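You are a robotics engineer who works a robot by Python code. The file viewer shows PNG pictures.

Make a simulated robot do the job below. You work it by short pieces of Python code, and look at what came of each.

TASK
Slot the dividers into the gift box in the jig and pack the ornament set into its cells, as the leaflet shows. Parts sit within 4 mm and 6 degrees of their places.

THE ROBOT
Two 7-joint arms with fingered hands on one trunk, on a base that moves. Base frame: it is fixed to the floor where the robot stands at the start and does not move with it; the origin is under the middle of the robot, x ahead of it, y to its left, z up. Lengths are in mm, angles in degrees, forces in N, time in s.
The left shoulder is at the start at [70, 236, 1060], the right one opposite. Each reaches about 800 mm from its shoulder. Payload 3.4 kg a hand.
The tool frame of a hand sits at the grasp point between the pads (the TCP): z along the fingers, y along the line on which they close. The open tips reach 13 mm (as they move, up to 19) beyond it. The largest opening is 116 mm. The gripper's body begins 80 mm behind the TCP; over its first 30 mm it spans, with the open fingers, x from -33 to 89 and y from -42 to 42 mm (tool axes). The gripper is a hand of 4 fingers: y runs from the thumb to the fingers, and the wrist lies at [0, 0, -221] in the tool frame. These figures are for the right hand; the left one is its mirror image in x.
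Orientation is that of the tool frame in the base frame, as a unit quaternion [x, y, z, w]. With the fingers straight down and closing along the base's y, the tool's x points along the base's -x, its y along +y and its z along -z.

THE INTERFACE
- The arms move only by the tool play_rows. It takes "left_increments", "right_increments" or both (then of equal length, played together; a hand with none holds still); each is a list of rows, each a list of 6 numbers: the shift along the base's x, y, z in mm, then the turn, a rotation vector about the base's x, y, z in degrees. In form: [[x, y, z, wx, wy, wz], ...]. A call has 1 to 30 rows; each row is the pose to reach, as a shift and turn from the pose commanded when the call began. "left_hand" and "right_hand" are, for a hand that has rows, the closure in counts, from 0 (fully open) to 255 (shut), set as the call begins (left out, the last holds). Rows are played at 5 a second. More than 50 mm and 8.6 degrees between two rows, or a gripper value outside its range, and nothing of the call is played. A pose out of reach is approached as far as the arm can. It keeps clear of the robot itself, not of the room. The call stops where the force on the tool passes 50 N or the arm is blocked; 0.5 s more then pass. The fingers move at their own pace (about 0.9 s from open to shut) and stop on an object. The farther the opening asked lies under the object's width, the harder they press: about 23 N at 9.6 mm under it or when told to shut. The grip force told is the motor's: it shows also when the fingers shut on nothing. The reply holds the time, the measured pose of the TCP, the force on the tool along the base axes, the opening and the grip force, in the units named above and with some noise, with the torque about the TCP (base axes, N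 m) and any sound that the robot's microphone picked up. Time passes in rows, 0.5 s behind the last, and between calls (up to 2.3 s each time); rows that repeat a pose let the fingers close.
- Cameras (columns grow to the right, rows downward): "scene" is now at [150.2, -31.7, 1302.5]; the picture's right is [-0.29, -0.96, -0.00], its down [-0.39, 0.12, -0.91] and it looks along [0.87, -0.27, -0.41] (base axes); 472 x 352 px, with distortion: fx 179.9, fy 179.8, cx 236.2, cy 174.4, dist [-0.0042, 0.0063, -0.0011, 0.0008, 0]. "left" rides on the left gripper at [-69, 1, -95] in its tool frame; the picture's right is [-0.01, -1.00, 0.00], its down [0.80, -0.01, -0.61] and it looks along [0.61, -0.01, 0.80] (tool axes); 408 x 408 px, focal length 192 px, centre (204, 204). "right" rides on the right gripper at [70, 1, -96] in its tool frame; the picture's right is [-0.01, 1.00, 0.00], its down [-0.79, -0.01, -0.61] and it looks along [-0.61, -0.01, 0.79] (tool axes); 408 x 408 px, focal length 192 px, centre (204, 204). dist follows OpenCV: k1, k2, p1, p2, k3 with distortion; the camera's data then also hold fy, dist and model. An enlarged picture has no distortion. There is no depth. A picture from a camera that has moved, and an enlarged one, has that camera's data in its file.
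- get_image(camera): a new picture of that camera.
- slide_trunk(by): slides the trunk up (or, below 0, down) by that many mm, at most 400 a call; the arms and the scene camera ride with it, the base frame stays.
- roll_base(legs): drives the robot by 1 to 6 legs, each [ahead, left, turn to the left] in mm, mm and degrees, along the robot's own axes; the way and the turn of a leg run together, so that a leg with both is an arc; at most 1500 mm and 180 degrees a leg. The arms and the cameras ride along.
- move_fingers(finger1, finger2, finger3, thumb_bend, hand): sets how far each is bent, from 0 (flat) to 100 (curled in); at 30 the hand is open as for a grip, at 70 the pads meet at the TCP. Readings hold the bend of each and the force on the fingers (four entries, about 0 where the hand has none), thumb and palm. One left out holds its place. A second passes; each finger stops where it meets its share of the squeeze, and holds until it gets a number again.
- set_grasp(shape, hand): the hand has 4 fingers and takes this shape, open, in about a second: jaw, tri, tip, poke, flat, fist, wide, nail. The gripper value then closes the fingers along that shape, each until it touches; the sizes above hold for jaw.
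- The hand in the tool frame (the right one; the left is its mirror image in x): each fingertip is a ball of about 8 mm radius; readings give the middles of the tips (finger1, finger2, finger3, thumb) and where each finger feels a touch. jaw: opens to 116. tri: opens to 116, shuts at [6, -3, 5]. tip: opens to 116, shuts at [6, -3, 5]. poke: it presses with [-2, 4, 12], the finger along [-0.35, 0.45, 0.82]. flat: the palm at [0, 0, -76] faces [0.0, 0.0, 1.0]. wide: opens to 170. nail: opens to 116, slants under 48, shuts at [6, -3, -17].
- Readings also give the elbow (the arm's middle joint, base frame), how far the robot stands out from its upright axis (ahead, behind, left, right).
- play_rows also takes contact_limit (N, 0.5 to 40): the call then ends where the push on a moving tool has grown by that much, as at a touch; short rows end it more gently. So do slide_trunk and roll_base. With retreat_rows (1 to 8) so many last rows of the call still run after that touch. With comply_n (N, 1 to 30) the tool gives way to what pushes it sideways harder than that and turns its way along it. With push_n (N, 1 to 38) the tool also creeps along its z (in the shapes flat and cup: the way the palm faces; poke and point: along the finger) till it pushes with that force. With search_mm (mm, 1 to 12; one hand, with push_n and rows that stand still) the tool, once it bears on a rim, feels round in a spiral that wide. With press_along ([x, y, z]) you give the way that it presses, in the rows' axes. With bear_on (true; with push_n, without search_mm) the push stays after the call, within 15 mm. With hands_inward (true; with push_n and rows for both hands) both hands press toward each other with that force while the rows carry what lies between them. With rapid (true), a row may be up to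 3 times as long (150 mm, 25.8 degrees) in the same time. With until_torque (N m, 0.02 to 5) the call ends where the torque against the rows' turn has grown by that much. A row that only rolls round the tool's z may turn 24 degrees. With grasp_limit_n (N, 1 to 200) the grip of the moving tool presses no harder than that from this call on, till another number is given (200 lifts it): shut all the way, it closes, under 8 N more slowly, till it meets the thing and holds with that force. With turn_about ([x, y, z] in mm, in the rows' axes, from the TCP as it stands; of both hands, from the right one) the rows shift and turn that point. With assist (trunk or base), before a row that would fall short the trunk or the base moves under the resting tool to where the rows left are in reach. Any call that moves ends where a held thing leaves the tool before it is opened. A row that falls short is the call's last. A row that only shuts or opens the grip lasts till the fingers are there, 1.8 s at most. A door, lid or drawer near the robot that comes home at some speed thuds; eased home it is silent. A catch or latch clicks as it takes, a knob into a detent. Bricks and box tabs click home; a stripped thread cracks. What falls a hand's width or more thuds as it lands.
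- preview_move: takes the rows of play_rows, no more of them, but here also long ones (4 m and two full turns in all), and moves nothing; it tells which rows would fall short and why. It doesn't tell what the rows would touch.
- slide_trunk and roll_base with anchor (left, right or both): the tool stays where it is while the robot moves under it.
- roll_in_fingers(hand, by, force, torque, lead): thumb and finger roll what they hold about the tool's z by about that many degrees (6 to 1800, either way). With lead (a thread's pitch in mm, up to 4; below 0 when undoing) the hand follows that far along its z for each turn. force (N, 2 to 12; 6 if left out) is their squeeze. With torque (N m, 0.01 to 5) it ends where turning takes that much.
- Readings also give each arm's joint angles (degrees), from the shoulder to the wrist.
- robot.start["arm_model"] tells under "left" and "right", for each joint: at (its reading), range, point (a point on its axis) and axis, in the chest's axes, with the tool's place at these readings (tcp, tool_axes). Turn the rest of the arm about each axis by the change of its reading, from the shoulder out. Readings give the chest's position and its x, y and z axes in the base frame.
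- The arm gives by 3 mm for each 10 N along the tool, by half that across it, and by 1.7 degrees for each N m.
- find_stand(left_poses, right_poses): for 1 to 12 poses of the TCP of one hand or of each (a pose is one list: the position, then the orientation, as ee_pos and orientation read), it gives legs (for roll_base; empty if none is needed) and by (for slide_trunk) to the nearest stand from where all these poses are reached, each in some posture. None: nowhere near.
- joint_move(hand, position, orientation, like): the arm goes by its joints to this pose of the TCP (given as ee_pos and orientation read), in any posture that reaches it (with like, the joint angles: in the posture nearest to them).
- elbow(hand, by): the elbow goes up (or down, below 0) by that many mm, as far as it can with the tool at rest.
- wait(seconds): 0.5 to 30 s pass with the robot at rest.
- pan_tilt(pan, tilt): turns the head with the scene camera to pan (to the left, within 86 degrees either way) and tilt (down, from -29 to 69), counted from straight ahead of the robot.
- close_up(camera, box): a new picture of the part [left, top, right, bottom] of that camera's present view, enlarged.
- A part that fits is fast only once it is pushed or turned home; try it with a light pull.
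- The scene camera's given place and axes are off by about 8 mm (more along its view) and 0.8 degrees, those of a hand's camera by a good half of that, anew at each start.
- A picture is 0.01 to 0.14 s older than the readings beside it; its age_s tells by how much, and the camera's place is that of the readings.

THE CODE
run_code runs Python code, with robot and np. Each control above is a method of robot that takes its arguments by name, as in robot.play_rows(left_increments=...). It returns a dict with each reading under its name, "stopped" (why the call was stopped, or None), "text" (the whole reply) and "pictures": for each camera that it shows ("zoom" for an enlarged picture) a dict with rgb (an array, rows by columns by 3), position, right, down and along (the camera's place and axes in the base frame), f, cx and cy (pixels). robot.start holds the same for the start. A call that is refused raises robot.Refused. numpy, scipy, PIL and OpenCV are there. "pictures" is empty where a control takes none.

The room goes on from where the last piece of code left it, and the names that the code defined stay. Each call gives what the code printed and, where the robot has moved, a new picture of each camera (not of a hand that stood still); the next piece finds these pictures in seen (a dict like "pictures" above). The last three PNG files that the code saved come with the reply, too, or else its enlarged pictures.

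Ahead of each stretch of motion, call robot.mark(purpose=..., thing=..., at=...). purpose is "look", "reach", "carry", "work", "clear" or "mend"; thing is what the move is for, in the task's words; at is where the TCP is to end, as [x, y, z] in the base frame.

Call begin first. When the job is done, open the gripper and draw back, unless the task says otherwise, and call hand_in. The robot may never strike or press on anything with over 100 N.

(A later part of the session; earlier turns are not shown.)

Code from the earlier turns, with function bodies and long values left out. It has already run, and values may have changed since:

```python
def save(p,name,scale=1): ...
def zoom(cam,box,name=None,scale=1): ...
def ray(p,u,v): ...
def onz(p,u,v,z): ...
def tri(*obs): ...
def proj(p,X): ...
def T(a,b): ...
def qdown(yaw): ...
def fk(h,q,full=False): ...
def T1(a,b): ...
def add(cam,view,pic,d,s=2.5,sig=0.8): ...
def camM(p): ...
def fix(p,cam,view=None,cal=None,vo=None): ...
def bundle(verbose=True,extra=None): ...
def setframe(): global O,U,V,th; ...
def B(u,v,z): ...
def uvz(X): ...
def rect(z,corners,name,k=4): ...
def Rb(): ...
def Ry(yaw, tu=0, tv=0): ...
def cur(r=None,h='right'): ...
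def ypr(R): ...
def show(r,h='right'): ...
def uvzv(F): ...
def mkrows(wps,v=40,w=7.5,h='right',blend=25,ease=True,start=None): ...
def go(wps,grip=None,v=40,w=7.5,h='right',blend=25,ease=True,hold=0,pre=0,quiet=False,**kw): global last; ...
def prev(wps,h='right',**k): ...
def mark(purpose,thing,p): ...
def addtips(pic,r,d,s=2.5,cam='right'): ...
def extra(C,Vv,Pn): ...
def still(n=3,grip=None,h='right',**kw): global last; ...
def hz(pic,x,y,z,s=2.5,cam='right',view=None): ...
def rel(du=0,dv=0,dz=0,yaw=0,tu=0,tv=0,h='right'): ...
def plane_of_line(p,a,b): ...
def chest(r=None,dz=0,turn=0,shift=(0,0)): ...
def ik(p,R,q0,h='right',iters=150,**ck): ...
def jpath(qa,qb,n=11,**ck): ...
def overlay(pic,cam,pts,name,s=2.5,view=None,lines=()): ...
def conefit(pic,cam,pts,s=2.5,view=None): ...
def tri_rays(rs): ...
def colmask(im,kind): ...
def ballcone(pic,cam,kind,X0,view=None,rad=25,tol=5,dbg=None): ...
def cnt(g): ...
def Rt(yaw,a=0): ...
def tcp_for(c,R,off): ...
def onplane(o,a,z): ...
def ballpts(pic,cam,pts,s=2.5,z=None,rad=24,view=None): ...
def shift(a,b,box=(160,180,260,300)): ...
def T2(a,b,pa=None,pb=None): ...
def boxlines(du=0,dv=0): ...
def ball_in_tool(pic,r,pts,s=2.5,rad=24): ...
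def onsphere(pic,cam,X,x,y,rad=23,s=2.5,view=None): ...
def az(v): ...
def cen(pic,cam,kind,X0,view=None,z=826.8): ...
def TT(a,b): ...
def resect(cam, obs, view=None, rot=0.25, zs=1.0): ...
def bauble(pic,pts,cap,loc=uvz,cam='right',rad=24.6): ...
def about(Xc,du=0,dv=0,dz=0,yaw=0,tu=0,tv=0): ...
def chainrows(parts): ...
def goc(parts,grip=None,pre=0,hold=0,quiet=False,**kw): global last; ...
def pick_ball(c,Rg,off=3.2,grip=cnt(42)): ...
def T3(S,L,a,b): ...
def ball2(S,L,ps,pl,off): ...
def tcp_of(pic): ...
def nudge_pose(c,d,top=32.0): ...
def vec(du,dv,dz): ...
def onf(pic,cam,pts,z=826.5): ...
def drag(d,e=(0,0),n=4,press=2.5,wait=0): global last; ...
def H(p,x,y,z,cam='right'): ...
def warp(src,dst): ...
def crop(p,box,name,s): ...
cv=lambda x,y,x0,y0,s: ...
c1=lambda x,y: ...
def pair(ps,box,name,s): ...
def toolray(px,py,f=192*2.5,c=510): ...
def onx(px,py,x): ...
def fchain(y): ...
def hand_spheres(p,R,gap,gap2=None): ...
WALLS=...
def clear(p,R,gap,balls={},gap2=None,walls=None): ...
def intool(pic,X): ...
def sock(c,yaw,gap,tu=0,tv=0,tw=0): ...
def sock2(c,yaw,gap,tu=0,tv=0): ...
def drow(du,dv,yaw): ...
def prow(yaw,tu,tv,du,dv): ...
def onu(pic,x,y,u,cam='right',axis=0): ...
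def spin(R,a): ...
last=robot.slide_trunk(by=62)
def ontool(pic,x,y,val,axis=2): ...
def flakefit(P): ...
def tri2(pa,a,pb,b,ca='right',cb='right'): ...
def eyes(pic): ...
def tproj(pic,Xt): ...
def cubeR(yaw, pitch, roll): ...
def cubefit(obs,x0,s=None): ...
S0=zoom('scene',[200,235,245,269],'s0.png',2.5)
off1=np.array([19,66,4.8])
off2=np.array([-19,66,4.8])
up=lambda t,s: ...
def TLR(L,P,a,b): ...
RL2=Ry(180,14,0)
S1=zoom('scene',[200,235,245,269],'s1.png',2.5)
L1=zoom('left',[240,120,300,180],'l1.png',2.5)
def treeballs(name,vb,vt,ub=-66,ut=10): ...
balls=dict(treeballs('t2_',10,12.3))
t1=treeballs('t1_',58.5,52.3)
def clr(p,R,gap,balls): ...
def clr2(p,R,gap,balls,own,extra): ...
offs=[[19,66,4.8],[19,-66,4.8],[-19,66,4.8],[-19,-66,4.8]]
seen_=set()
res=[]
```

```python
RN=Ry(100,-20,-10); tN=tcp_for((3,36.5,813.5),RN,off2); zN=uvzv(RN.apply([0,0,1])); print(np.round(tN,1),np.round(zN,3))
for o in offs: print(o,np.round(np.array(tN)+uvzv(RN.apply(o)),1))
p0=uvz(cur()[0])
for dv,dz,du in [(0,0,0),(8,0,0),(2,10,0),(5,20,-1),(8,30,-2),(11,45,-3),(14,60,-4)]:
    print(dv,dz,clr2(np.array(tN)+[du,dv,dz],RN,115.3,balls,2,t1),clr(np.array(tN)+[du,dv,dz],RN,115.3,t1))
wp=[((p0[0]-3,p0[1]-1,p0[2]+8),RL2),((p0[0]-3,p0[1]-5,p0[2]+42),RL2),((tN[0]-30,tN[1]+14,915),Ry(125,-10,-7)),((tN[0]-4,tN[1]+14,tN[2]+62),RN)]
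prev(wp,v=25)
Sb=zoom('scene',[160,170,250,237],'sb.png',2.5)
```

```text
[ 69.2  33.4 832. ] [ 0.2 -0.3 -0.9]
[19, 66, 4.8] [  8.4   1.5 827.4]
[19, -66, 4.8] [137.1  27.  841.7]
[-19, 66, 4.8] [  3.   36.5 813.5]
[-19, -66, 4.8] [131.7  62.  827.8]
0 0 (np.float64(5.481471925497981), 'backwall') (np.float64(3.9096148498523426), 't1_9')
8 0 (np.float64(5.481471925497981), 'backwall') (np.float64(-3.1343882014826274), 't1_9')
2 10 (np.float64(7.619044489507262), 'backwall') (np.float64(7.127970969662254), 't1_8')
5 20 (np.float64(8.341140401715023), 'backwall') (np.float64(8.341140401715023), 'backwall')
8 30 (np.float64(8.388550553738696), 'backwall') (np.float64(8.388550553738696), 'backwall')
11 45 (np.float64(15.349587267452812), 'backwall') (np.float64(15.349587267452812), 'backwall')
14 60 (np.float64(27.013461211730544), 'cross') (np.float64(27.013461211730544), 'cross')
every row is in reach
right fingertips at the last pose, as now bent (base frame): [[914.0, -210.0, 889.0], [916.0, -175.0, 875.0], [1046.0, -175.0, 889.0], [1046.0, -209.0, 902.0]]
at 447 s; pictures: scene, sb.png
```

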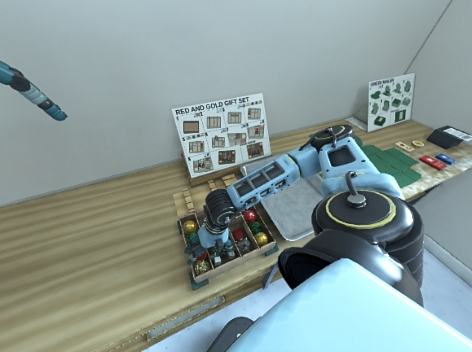

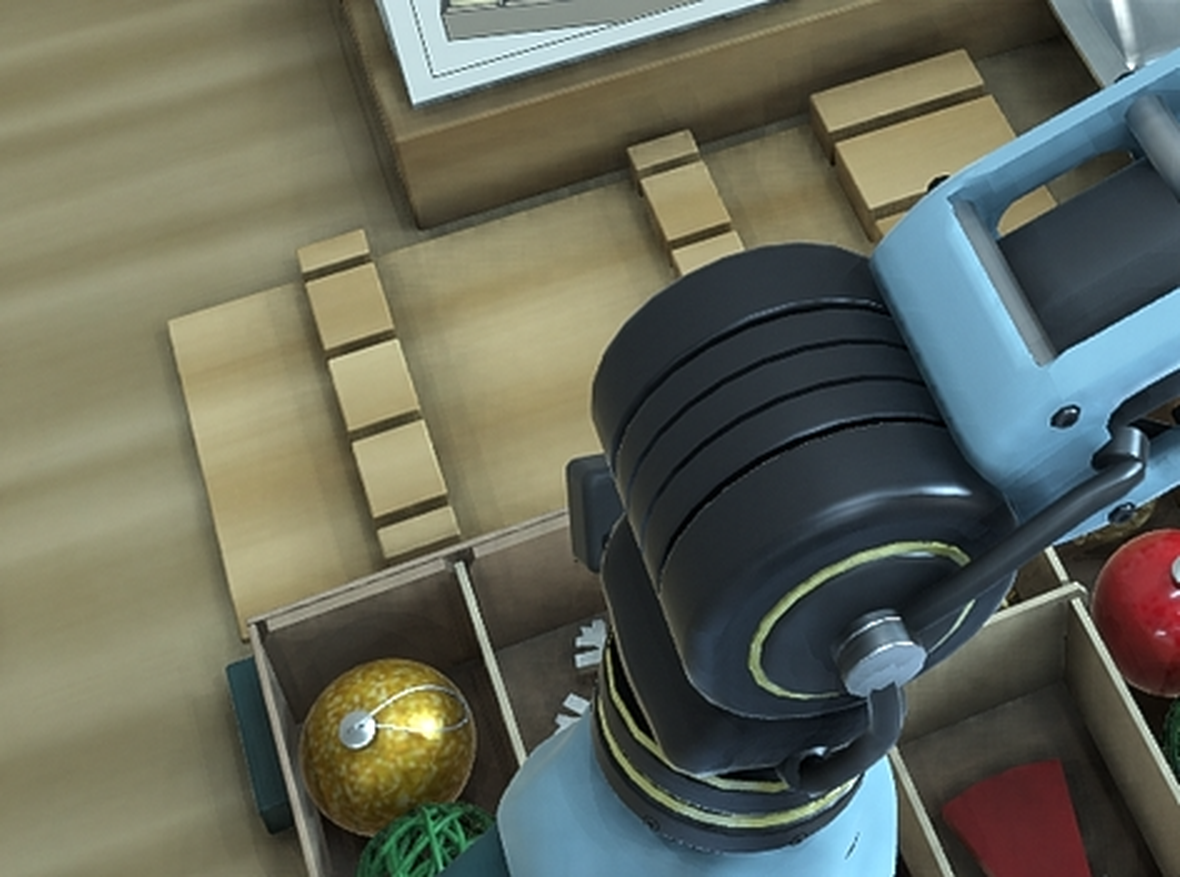

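```python
for z in (815,820,826): print(z,[H(Sb,*q,z,'scene') for q in [(378,532),(452,507),(385,560),(460,534),(298,247),(363,229),(628,147),(690,129)]])
print(H(Sb,245,638,806,'scene'),H(Sb,168,321,806,'scene'))
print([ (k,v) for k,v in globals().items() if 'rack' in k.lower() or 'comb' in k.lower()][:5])
```

```text
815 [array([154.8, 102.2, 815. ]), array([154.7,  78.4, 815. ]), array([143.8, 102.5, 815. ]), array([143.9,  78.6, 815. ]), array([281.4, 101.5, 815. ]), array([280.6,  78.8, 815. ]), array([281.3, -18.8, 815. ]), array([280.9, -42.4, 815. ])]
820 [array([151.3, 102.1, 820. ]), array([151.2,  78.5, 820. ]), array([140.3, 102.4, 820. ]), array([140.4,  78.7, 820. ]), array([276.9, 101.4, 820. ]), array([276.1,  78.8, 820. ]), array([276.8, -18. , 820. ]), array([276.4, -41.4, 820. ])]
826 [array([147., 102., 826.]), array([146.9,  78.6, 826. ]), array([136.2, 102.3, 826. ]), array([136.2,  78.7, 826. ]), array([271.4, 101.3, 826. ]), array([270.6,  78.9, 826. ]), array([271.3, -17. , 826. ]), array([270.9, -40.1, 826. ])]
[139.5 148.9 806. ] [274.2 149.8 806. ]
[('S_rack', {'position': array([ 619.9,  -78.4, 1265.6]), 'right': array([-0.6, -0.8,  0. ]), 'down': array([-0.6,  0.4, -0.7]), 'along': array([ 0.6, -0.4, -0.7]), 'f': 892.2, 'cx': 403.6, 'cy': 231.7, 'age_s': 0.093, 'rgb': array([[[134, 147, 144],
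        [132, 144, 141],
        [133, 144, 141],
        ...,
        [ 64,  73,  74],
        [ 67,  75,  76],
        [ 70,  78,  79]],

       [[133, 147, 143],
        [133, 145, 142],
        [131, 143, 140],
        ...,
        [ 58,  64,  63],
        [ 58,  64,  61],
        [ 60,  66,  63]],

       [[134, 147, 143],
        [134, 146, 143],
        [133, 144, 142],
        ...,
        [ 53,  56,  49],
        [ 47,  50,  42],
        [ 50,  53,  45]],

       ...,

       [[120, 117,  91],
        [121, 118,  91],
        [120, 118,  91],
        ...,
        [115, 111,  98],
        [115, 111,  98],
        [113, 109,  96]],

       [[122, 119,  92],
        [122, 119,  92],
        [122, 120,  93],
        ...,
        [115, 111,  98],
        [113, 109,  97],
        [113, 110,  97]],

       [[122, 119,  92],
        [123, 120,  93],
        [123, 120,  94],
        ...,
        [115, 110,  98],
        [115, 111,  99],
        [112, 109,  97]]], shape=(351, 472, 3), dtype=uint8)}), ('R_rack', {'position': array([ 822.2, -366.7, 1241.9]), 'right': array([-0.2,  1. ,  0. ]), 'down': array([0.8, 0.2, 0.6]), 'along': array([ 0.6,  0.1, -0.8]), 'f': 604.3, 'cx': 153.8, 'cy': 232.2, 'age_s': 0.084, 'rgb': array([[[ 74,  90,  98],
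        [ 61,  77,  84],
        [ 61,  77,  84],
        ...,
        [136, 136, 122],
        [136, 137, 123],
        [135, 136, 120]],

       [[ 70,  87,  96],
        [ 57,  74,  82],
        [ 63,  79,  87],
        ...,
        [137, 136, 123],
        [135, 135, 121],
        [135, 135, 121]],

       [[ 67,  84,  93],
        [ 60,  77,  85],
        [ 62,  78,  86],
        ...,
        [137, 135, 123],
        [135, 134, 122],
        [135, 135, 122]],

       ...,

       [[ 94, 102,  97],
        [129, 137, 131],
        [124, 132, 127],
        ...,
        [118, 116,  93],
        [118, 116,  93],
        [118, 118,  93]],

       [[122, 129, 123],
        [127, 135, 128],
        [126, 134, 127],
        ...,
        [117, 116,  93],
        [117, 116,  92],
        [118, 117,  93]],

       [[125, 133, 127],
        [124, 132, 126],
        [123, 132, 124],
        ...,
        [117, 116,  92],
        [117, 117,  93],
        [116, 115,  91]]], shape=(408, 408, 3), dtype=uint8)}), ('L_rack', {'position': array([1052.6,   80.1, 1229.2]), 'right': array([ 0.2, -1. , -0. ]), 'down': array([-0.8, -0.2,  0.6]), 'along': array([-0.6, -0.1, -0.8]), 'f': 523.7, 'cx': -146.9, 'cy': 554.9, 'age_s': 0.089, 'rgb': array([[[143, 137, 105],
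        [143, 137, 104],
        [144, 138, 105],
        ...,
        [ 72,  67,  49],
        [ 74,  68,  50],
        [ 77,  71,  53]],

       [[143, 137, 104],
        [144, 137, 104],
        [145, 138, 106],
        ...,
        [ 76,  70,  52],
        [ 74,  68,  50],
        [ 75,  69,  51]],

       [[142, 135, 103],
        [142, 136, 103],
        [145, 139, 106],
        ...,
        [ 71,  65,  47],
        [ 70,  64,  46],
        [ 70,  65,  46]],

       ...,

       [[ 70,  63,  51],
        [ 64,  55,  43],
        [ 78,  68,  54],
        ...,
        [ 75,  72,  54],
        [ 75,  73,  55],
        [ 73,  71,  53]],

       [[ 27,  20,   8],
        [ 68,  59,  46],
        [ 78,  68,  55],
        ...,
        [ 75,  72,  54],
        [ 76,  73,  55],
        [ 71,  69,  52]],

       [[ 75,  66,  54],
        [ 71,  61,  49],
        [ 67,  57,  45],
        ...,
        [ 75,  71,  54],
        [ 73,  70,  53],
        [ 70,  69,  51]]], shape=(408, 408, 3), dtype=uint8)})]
at 447 s; pictures: none, as the robot has not moved
```

```python
mark('mend','first tree',tN)
wp=[((p0[0]-3,p0[1]-1,p0[2]+8),RL2),((p0[0]-3,p0[1]-5,p0[2]+44),RL2),((tN[0]-36,tN[1]+16,918),Ry(125,-9,-7)),((tN[0]-5,tN[1]+15,tN[2]+70),RN),((tN[0]-3,tN[1]+11,tN[2]+45),RN)]
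go(wp,v=18,blend=12)
S1=zoom('scene',[180,195,240,255],'s1.png',2.5)
L1=zoom('left',[255,105,315,165],'l1.png',2.5)
P1=robot.get_image(camera='right')['pictures']['right']; save(P1,'r1.png',2.5)
```

```text
t 450.4 uvz [ 66.9  44.4 875.7] yaw,tu,tv [100.9 -20.6 -10.2] F [ 0.1 -0.3 -0.3] M [16. 23. 20.] gap 115.3 grip 0.1 stop: None
   tips [[19.2, 66.0, 4.9], [-19.4, 66.1, 4.9], [-18.5, -64.6, 4.9], [17.5, -66.4, 5.7]] ff [0.0, 0.0, 0.0, 0.1, 0.0, 0.0] q [67.0, 47.0, -93.0, 104.0, -122.0, 94.0, 76.0] elb [ -27.3 -165.4 1169.3]
    ["right joints allow a turn about the tool's z of: [100.0, -250.0]"]
at 450 s; pictures: scene, right, s1.png, l1.png, r1.png
```

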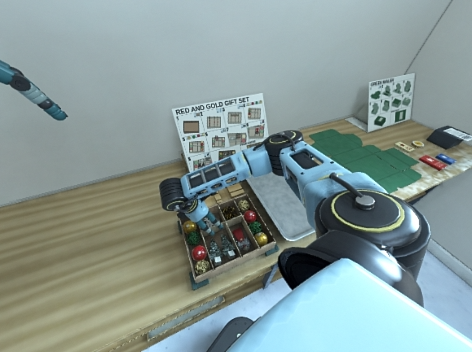

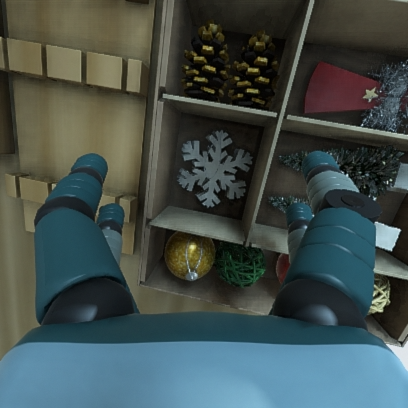

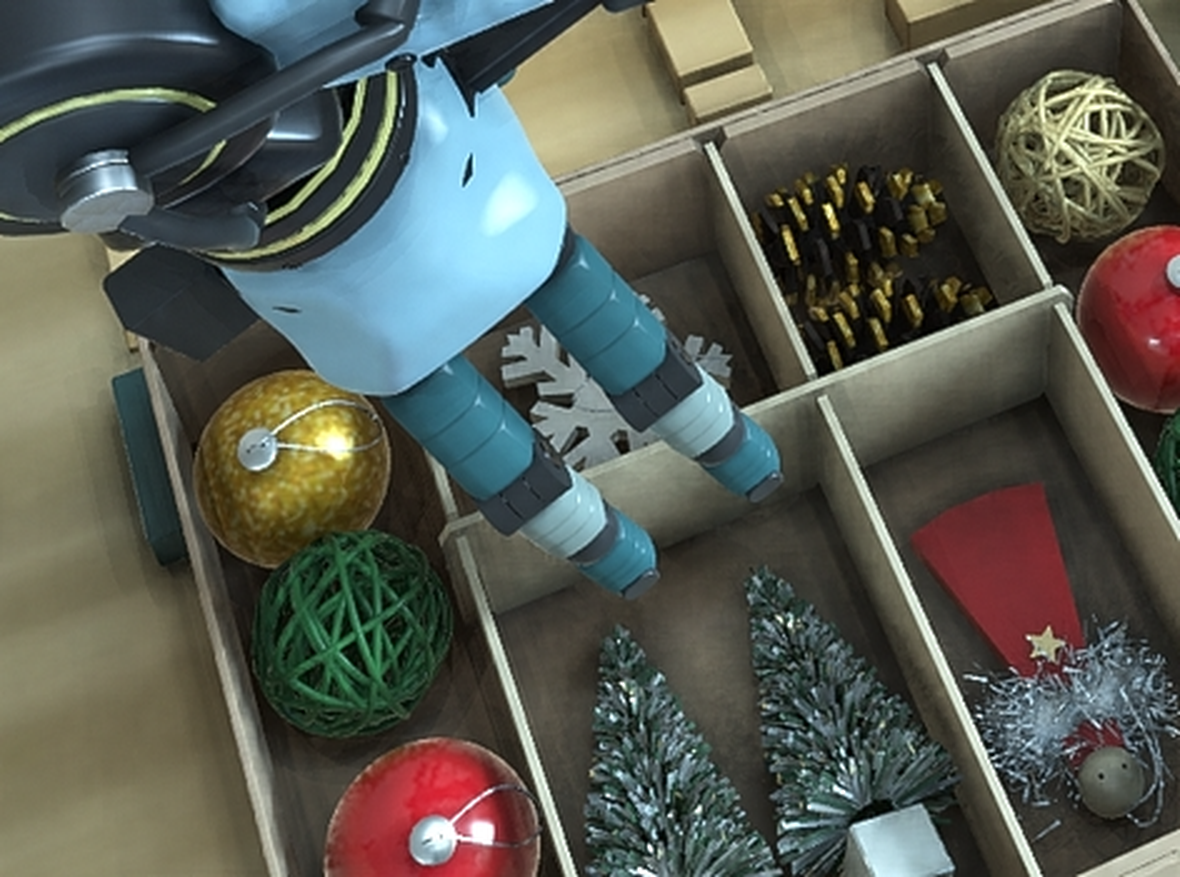

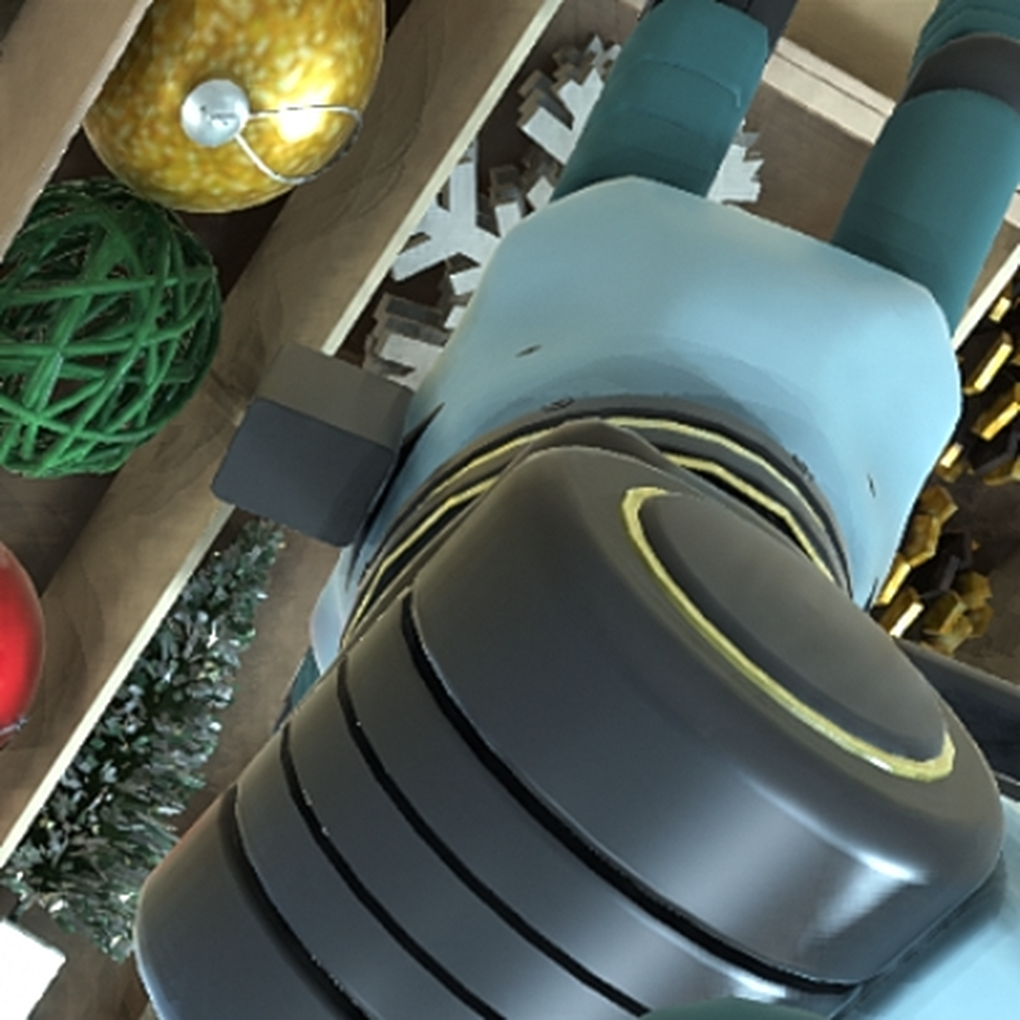

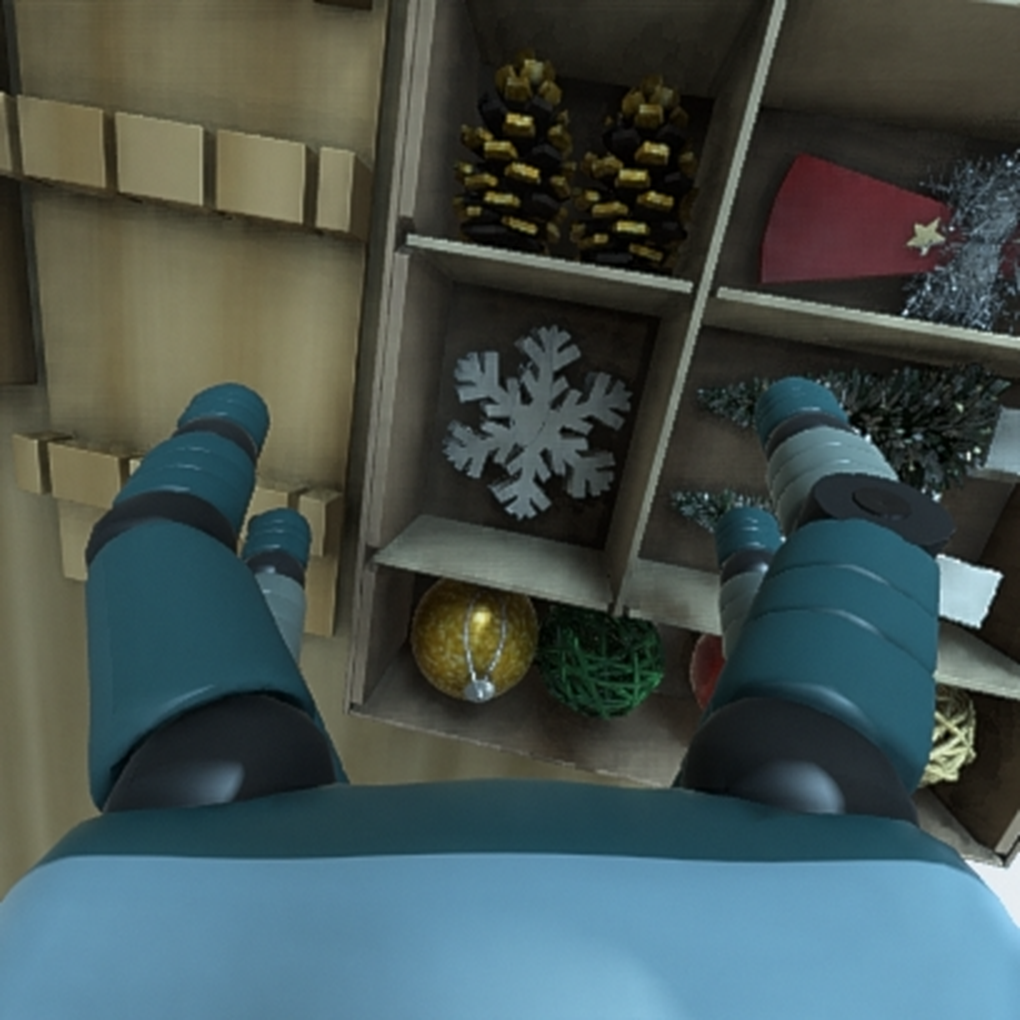

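```python
p,R=cur(); c=uvz(p+R.apply(off2)); c1=uvz(p+R.apply(off1)); print('f2',c,'scene',H(S1,628,563,c[2],'scene'),'f1',c1,H(S1,748,465,c1[2],'scene'))
print('scene tips',H(S1,620,626,807,'scene'),H(S1,757,570,807,'scene'),'d1',H(S1,462,540,853.8,'scene'),H(S1,568,870,853.8,'scene'),'d2',H(S1,823,398,853.8,'scene'),'cross',H(S1,700,432,853.8,'scene'))
print('right tips',H(P1,672,498,807),H(P1,697,394,807),'f2',H(P1,748,537,c[2]),'backwall outer',H(P1,371,400,855.2),H(P1,348,700,855.2),'cross',H(P1,665,440,853.8),'d2',H(P1,550,263,853.8),'d1',H(P1,490,585,853.8))
tN=tcp_for((1,36.5,816),RN,off2)
for dv in (0,9): print(clr2(np.array(tN)+[0,dv,0],RN,115.3,balls,2,t1),clr(np.array(tN)+[0,dv,0],RN,115.3,t1))
```

```text
f2 [  0.6  47.8 857.3] scene [ -0.7  46.1 857.3] f1 [  5.9  12.9 871.4] [  4.7  12.7 871.4]
scene tips [  9.1  49.8 807. ] [  9.5  12.4 807. ] d1 [ 22.6  81.  853.8] [-62.4  80.5 853.8] d2 [ 23.8 -13.3 853.8] cross [ 27.1  18.4 853.8]
right tips [ 10.6  50.4 807. ] [ 12.6  10.9 807. ] f2 [  0.5  46.9 857.3] backwall outer [114.3  30.6 855.2] [111.6 135.3 855.2] cross [ 29.5  25.3 853.8] d2 [ 70.7 -13.6 853.8] d1 [ 70.1  80.6 853.8]
(np.float64(4.043693926408233), 'backwall') (np.float64(4.043693926408233), 'backwall')
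(np.float64(4.043693926408233), 'backwall') (np.float64(-3.0420060357782237), 't1_9')
at 450 s; pictures: none, as the robot has not moved
```

```python
tN=np.array(tcp_for((2.6,35.5,816.2),RN,off2))
go([(tuple(tN+[-1,5,24]),RN),(tuple(tN),RN)],v=6,blend=6,contact_limit=1.5)
if not last['stopped']:
    go([(tuple(tN+[0,7.5,0]),RN)],v=1.6,ease=False,contact_limit=1.5)
p,R=cur(); print('f2',uvz(p+R.apply(off2)))
S1=zoom('scene',[190,220,250,265],'s1.png',2.5)
P1=robot.get_image(camera='right')['pictures']['right']; save(P1,'r1.png',2.5)
```

```text
t 453.1 uvz [ 69.5  32.8 837.8] yaw,tu,tv [101.4 -19.9 -10.4] F [ 1.  -0.1  0.6] M [-12.   8. -40.] gap 115.6 grip 0.2 stop: stopped in row 9 (right hand): the force on the tool changed by as much as was asked; the commanded pose now lies on the row's line, as far along as the tool got
   tips [[19.2, 66.0, 4.9], [-19.4, 66.1, 4.9], [-19.1, -67.0, 4.3], [17.5, -66.4, 5.7]] ff [0.0, 0.0, 0.7, 0.1, 0.0, 0.0] q [63.0, 47.0, -94.0, 100.0, -126.0, 89.0, 74.0] elb [ -35.9 -171.  1156.2]
    ["right joints allow a turn about the tool's z of: [120.0, -250.0]", "stopped in row 9 (right hand): the force on the tool changed by as much as was asked; the commanded pose now lies on the row's line, as far along as the tool got", 'right_touch: [-, -, [-20.8, -51.6, -22.0], -]']
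f2 [  3.2  35.7 819.4]
at 454 s; pictures: scene, right, s1.png, r1.png
```

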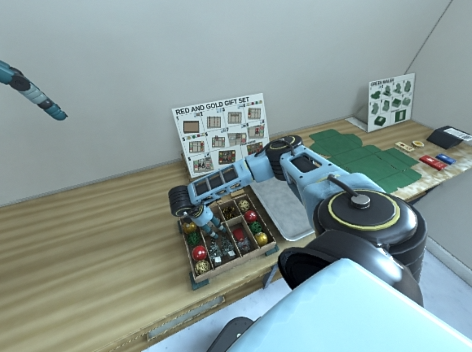

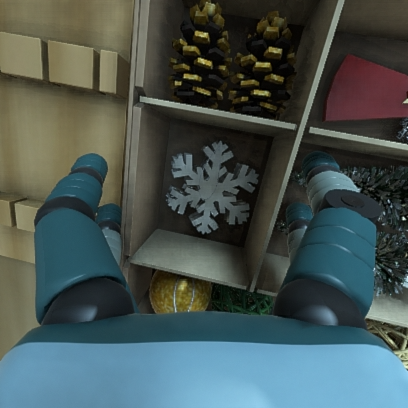

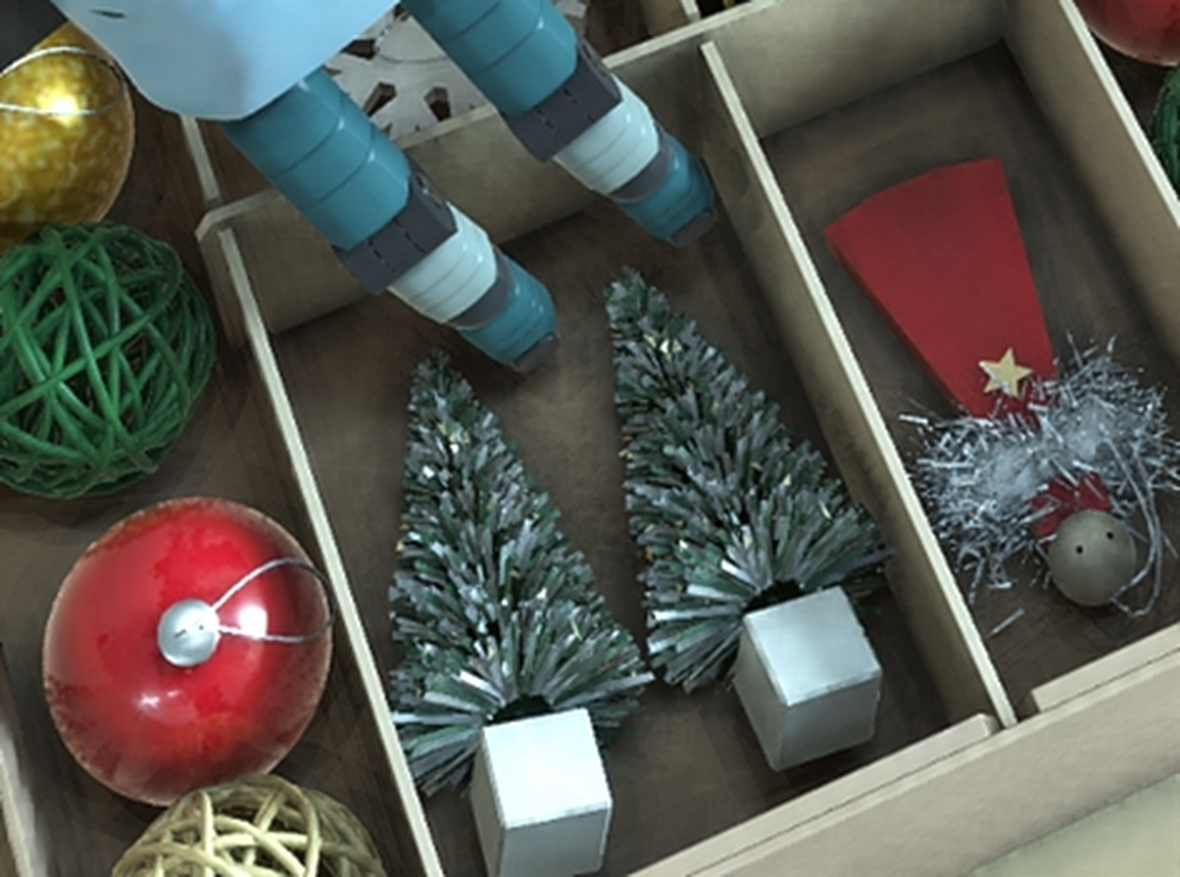

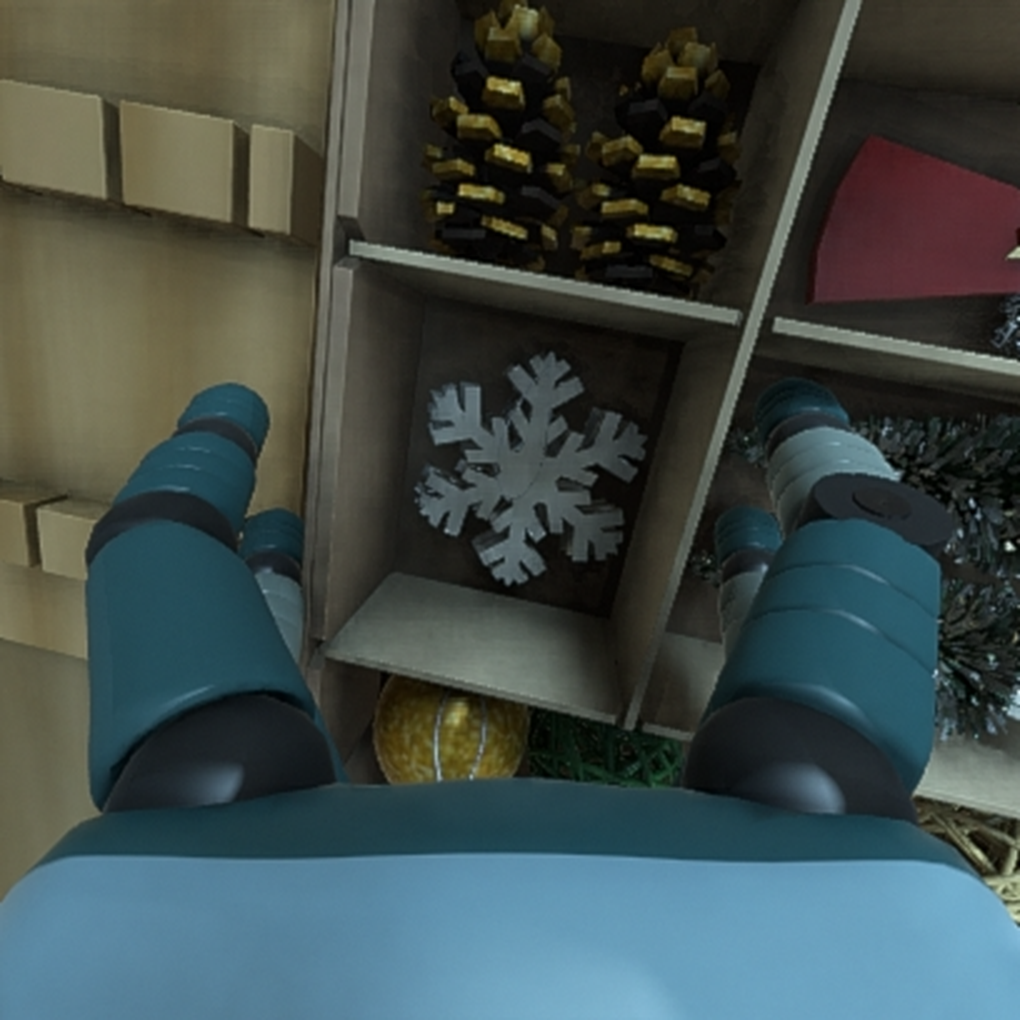

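```python
RN=Ry(100,-20,-19)
for dv in (0,5,10): 
    t_=tcp_for((2.6,35.5+dv,816.8),RN,off2); print(np.round(t_,1),clr2(t_,RN,115.3,balls,2,t1),clr(t_,RN,115.3,t1),np.round(np.array(t_)+uvzv(RN.apply([-19,-64.6,4.9])),1))
p,R=cur()
tN=np.array(tcp_for((2.6,36,816.8),RN,off2))
Rm=Ry(100.5,-20,-13.5); tm=tcp_for((4.6,35.8,819.4),Rm,off2)
wp=[(tm,Rm),(tuple(tN),RN),(tuple(tN+[0,7,0]),RN)]
prev(wp,v=3,w=1.5,blend=2)
```

```text
[ 65.3  34.2 845.3] (np.float64(3.6881587224168655), 'backwall') (np.float64(3.6881587224168655), 'backwall') [125.6  64.1 850.1]
[ 65.3  39.2 845.3] (np.float64(3.6881587224168655), 'backwall') (np.float64(1.63695117317177), 't1_9') [125.6  69.1 850.1]
[ 65.3  44.2 845.3] (np.float64(3.6881587224168655), 'backwall') (np.float64(-2.0658834214752506), 't1_9') [125.6  74.1 850.1]
every row is in reach
right fingertips at the last pose, as now bent (base frame): [[914.0, -218.0, 832.0], [916.0, -183.0, 817.0], [1045.0, -178.0, 851.0], [1041.0, -212.0, 866.0]]
at 454 s; pictures: scene
```

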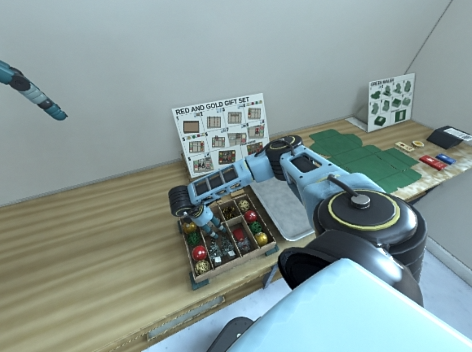

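```python
RN=Ry(100,-20,-10)
last=robot.move_fingers(finger3=21,thumb_bend=23,hand='right'); show(last)
tN=np.array(tcp_for((1.5,36.5,816.2),RN,off2))
if abs(last['right_fingertips'][2][1])>73 and abs(last['right_fingertips'][1][1]-66)<2:
    go([(tuple(tN),RN),(tuple(tN+[0,6.5,0]),RN)],v=1.6,blend=1,ease=False,contact_limit=1.5)
p,R=cur(); print('f2',uvz(p+R.apply(off2)))
S1=zoom('scene',[190,220,250,265],'s1.png',2.5)
```

```text
t 454.8 uvz [ 67.7  33.2 838.9] yaw,tu,tv [101.5 -20.  -10.5] F [-0.9  0.  -0.3] M [-16. -23.   0.] gap 121.3 grip 0.1 stop: None
   tips [[19.2, 66.0, 4.9], [-19.4, 66.1, 4.9], [-19.5, -72.7, 3.0], [18.4, -70.2, 2.0]] ff [0.1, 0.0, 0.0, 0.0, 0.0, 0.0] q [63.0, 47.0, -94.0, 100.0, -126.0, 89.0, 75.0] elb [ -35.9 -171.  1156.2]
    ['right_mean force: [0.65, -0.21, 0.06]']
f2 [  1.5  36.  820.4]
at 455 s; pictures: scene, right, s1.png
```

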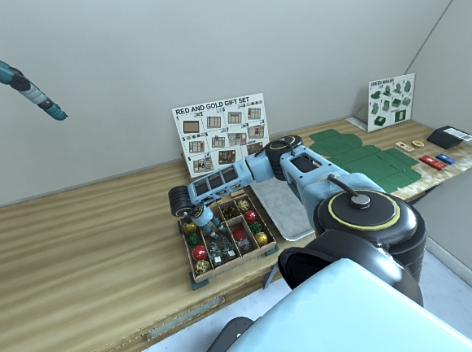

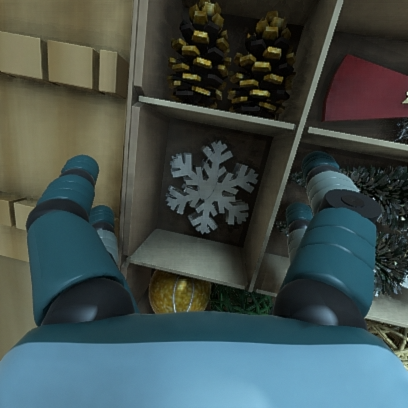

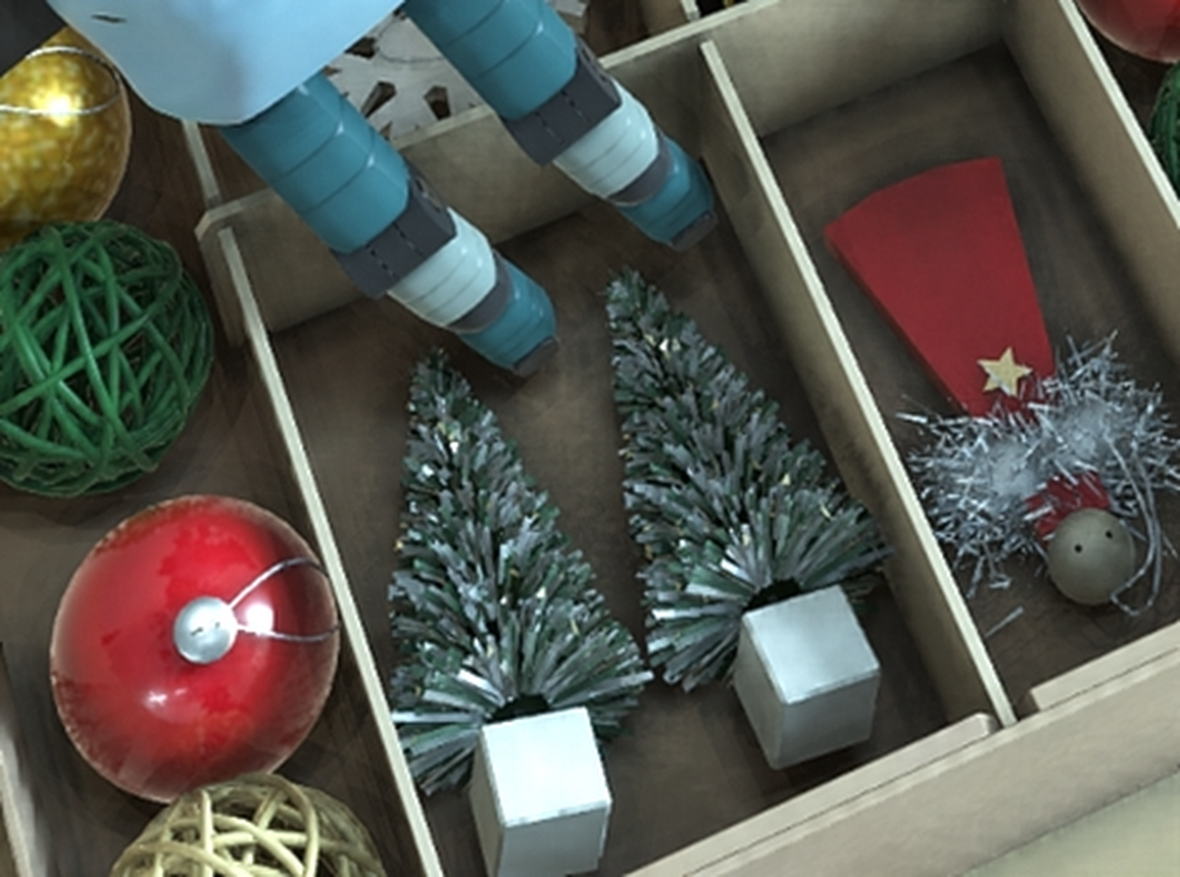

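```python
tN=np.array(tcp_for((2.5,36.5,816.2),RN,off2))
go([(tuple(tN),RN),(tuple(tN+[0,6.5,0]),RN)],v=1.6,blend=1,ease=False,contact_limit=1.5)
p,R=cur(); print('f2',uvz(p+R.apply(off2)))
S1=zoom('scene',[190,220,250,265],'s1.png',2.5)
```

```text
t 456.7 uvz [ 69.9  39.4 832.8] yaw,tu,tv [101.  -20.  -10.1] F [ 0.8  0.2 -0.5] M [ 43. -12. -10.] gap 121.3 grip 0.2 stop: None
   tips [[19.2, 66.0, 4.9], [-19.4, 66.1, 4.9], [-18.9, -75.9, 0.9], [18.4, -70.2, 2.0]] ff [0.0, 0.0, 0.0, 0.1, 0.0, 0.0] q [63.0, 45.0, -94.0, 98.0, -126.0, 89.0, 75.0] elb [ -33.  -164.9 1155.9]
    ["right joints allow a turn about the tool's z of: [120.0, -250.0]"]
f2 [  3.6  42.8 814.5]
at 457 s; pictures: scene, right, s1.png
```

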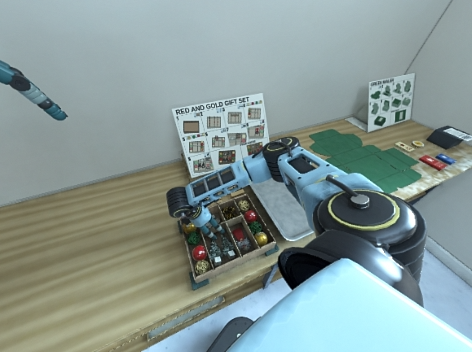

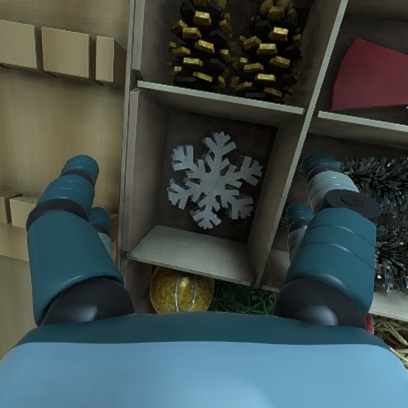

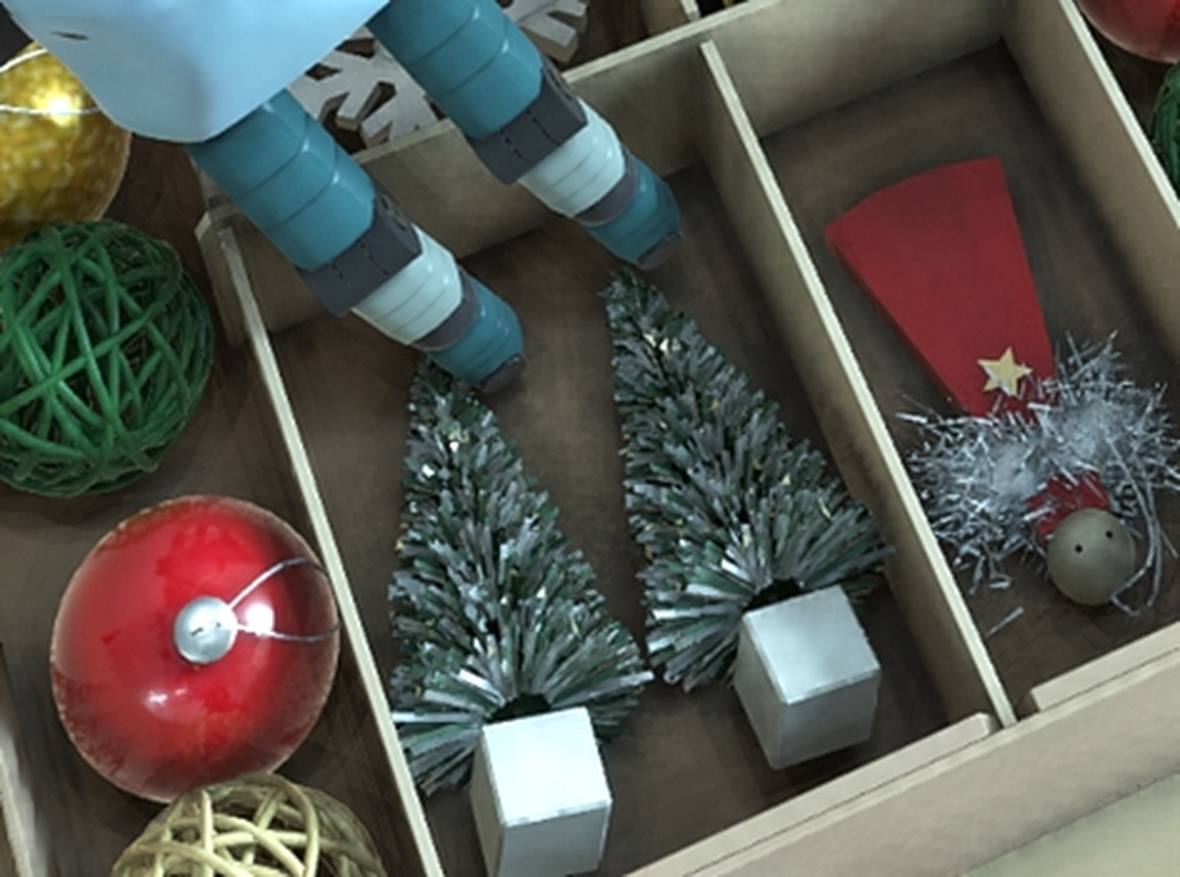

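```python
go([(tuple(tN+[-0.5,11,0.3]),RN)],v=1.5,ease=False,contact_limit=1.5)
p,R=cur(); print('f2',uvz(p+R.apply(off2)))
S1=zoom('scene',[190,220,250,265],'s1.png',2.5)
S2=zoom('scene',[200,235,245,269],'s2.png',2.5)
```

```text
t 457.9 uvz [ 68.   44.4 834.6] yaw,tu,tv [101.1 -20.1 -10.5] F [-0.8  0.  -0.4] M [-21.  57.   0.] gap 121.3 grip 0.0 stop: None
   tips [[19.2, 66.0, 4.9], [-19.4, 66.1, 4.9], [-18.7, -73.5, 1.0], [18.4, -70.2, 2.0]] ff [0.1, 0.2, 0.0, 0.0, 0.0, 0.0] q [63.0, 44.0, -94.0, 98.0, -126.0, 90.0, 76.0] elb [ -32.  -158.6 1151.7]
    ["right joints allow a turn about the tool's z of: [120.0, -260.0]"]
f2 [  1.8  47.8 815.9]
at 458 s; pictures: scene, right, s1.png, s2.png
```

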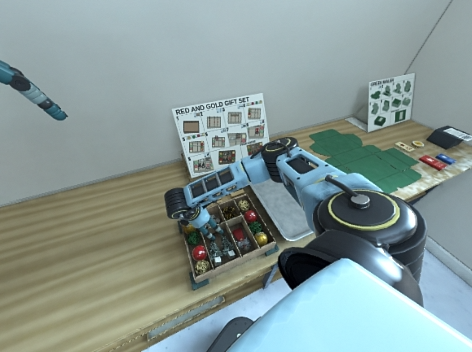

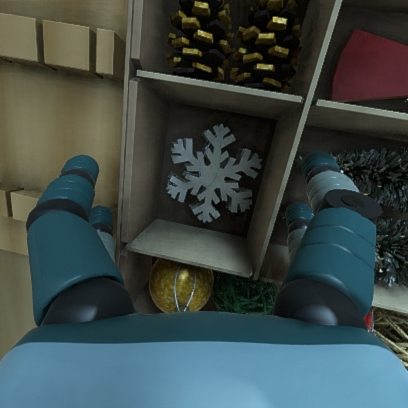

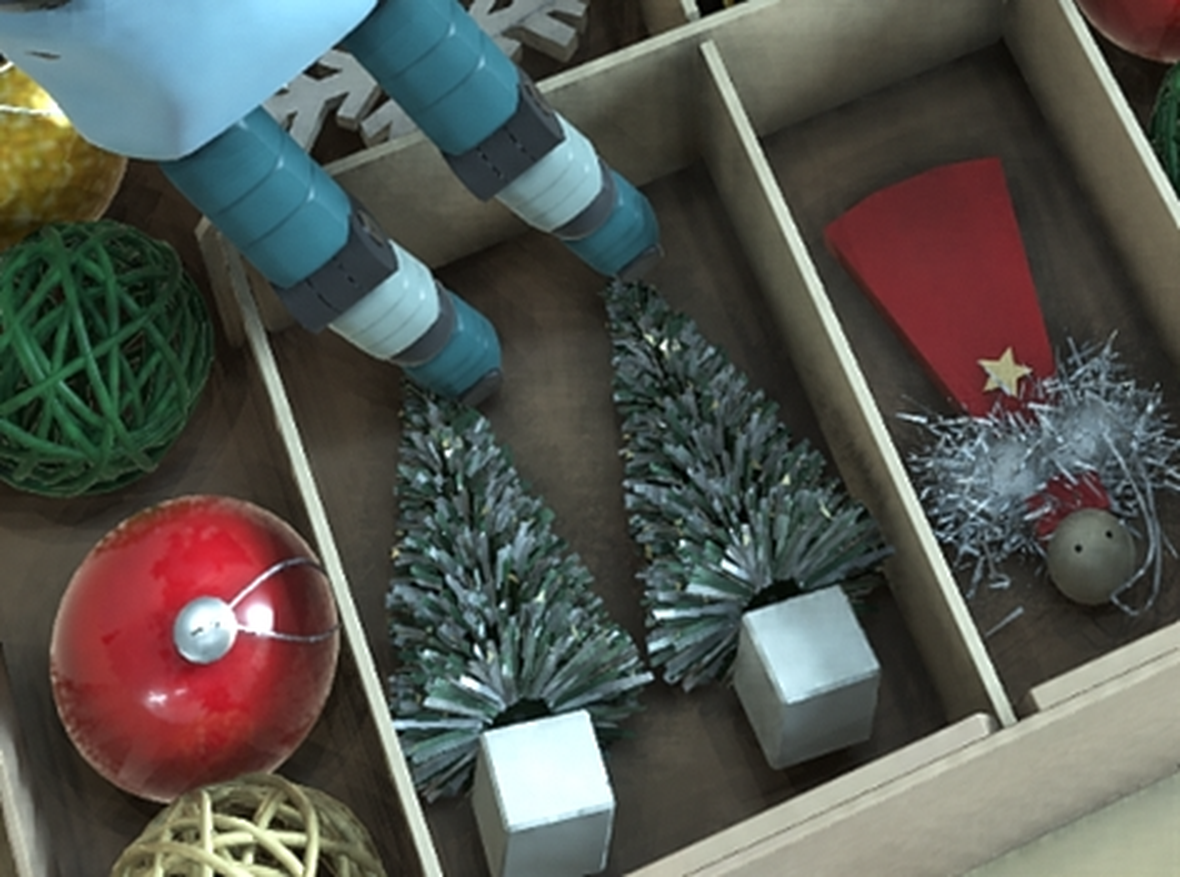

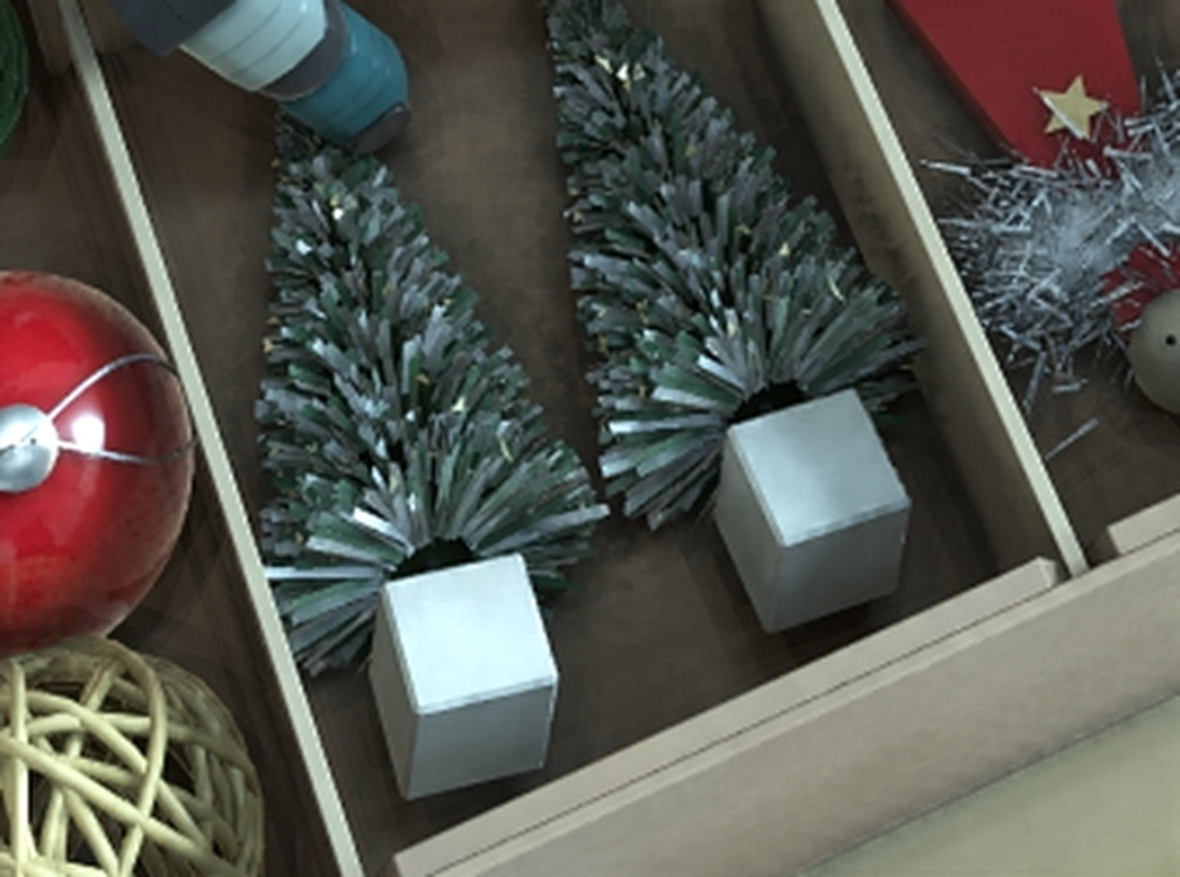

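```python
def cq(S,qs): 
    X=np.array([H(S,*q,z,'scene') for q,z in zip(qs,(832.2,828.2,832.4,836))])
    a=np.degrees(np.arctan2(*((X[0]+X[1]-X[2]-X[3])[1::-1]))); e=X[0]+X[3]-X[1]-X[2]; b=np.degrees(np.arctan2(-e[0],e[1]))
    return np.round(X[:,:2].mean(0),1),round(a,1),round(b,1)
print('orig',cq(S0,[(378,580),(518,541),(559,660),(427,706)]))
print('now',cq(S2,[(385,585),(522,554),(557,679),(417,714)]))
print('tree2',cq(S2,[(727,428),(855,390),(908,502),(780,546)]))
print('glint orig',H(S0,322,202,818,'scene'),'now',H(S2,338,213,818,'scene'),'tree2',H(S2,628,72,818,'scene'),'turned',H(S1,456,438,818,'scene'),H(S1,446,448,818,'scene'))
print('d1',H(S2,348,860,853.8,'scene'),H(S0,345,860,853.8,'scene'))
```

```text
orig (array([-79.8,  55.8]), np.float64(0.3), np.float64(-2.1))
now (array([-81.2,  56.9]), np.float64(-4.3), np.float64(-5.9))
tree2 (array([-79.4,   8. ]), np.float64(1.0), np.float64(-1.3))
glint orig [-13.5  55.6 818. ] now [-16.   54.7 818. ] tree2 [-12.9  10.3 818. ] turned [-14.1  52.6 818. ] [-15.1  54.9 818. ]
d1 [-107.7   80.   853.8] [-107.5   79.8  853.8]
at 458 s; pictures: none, as the robot has not moved
```

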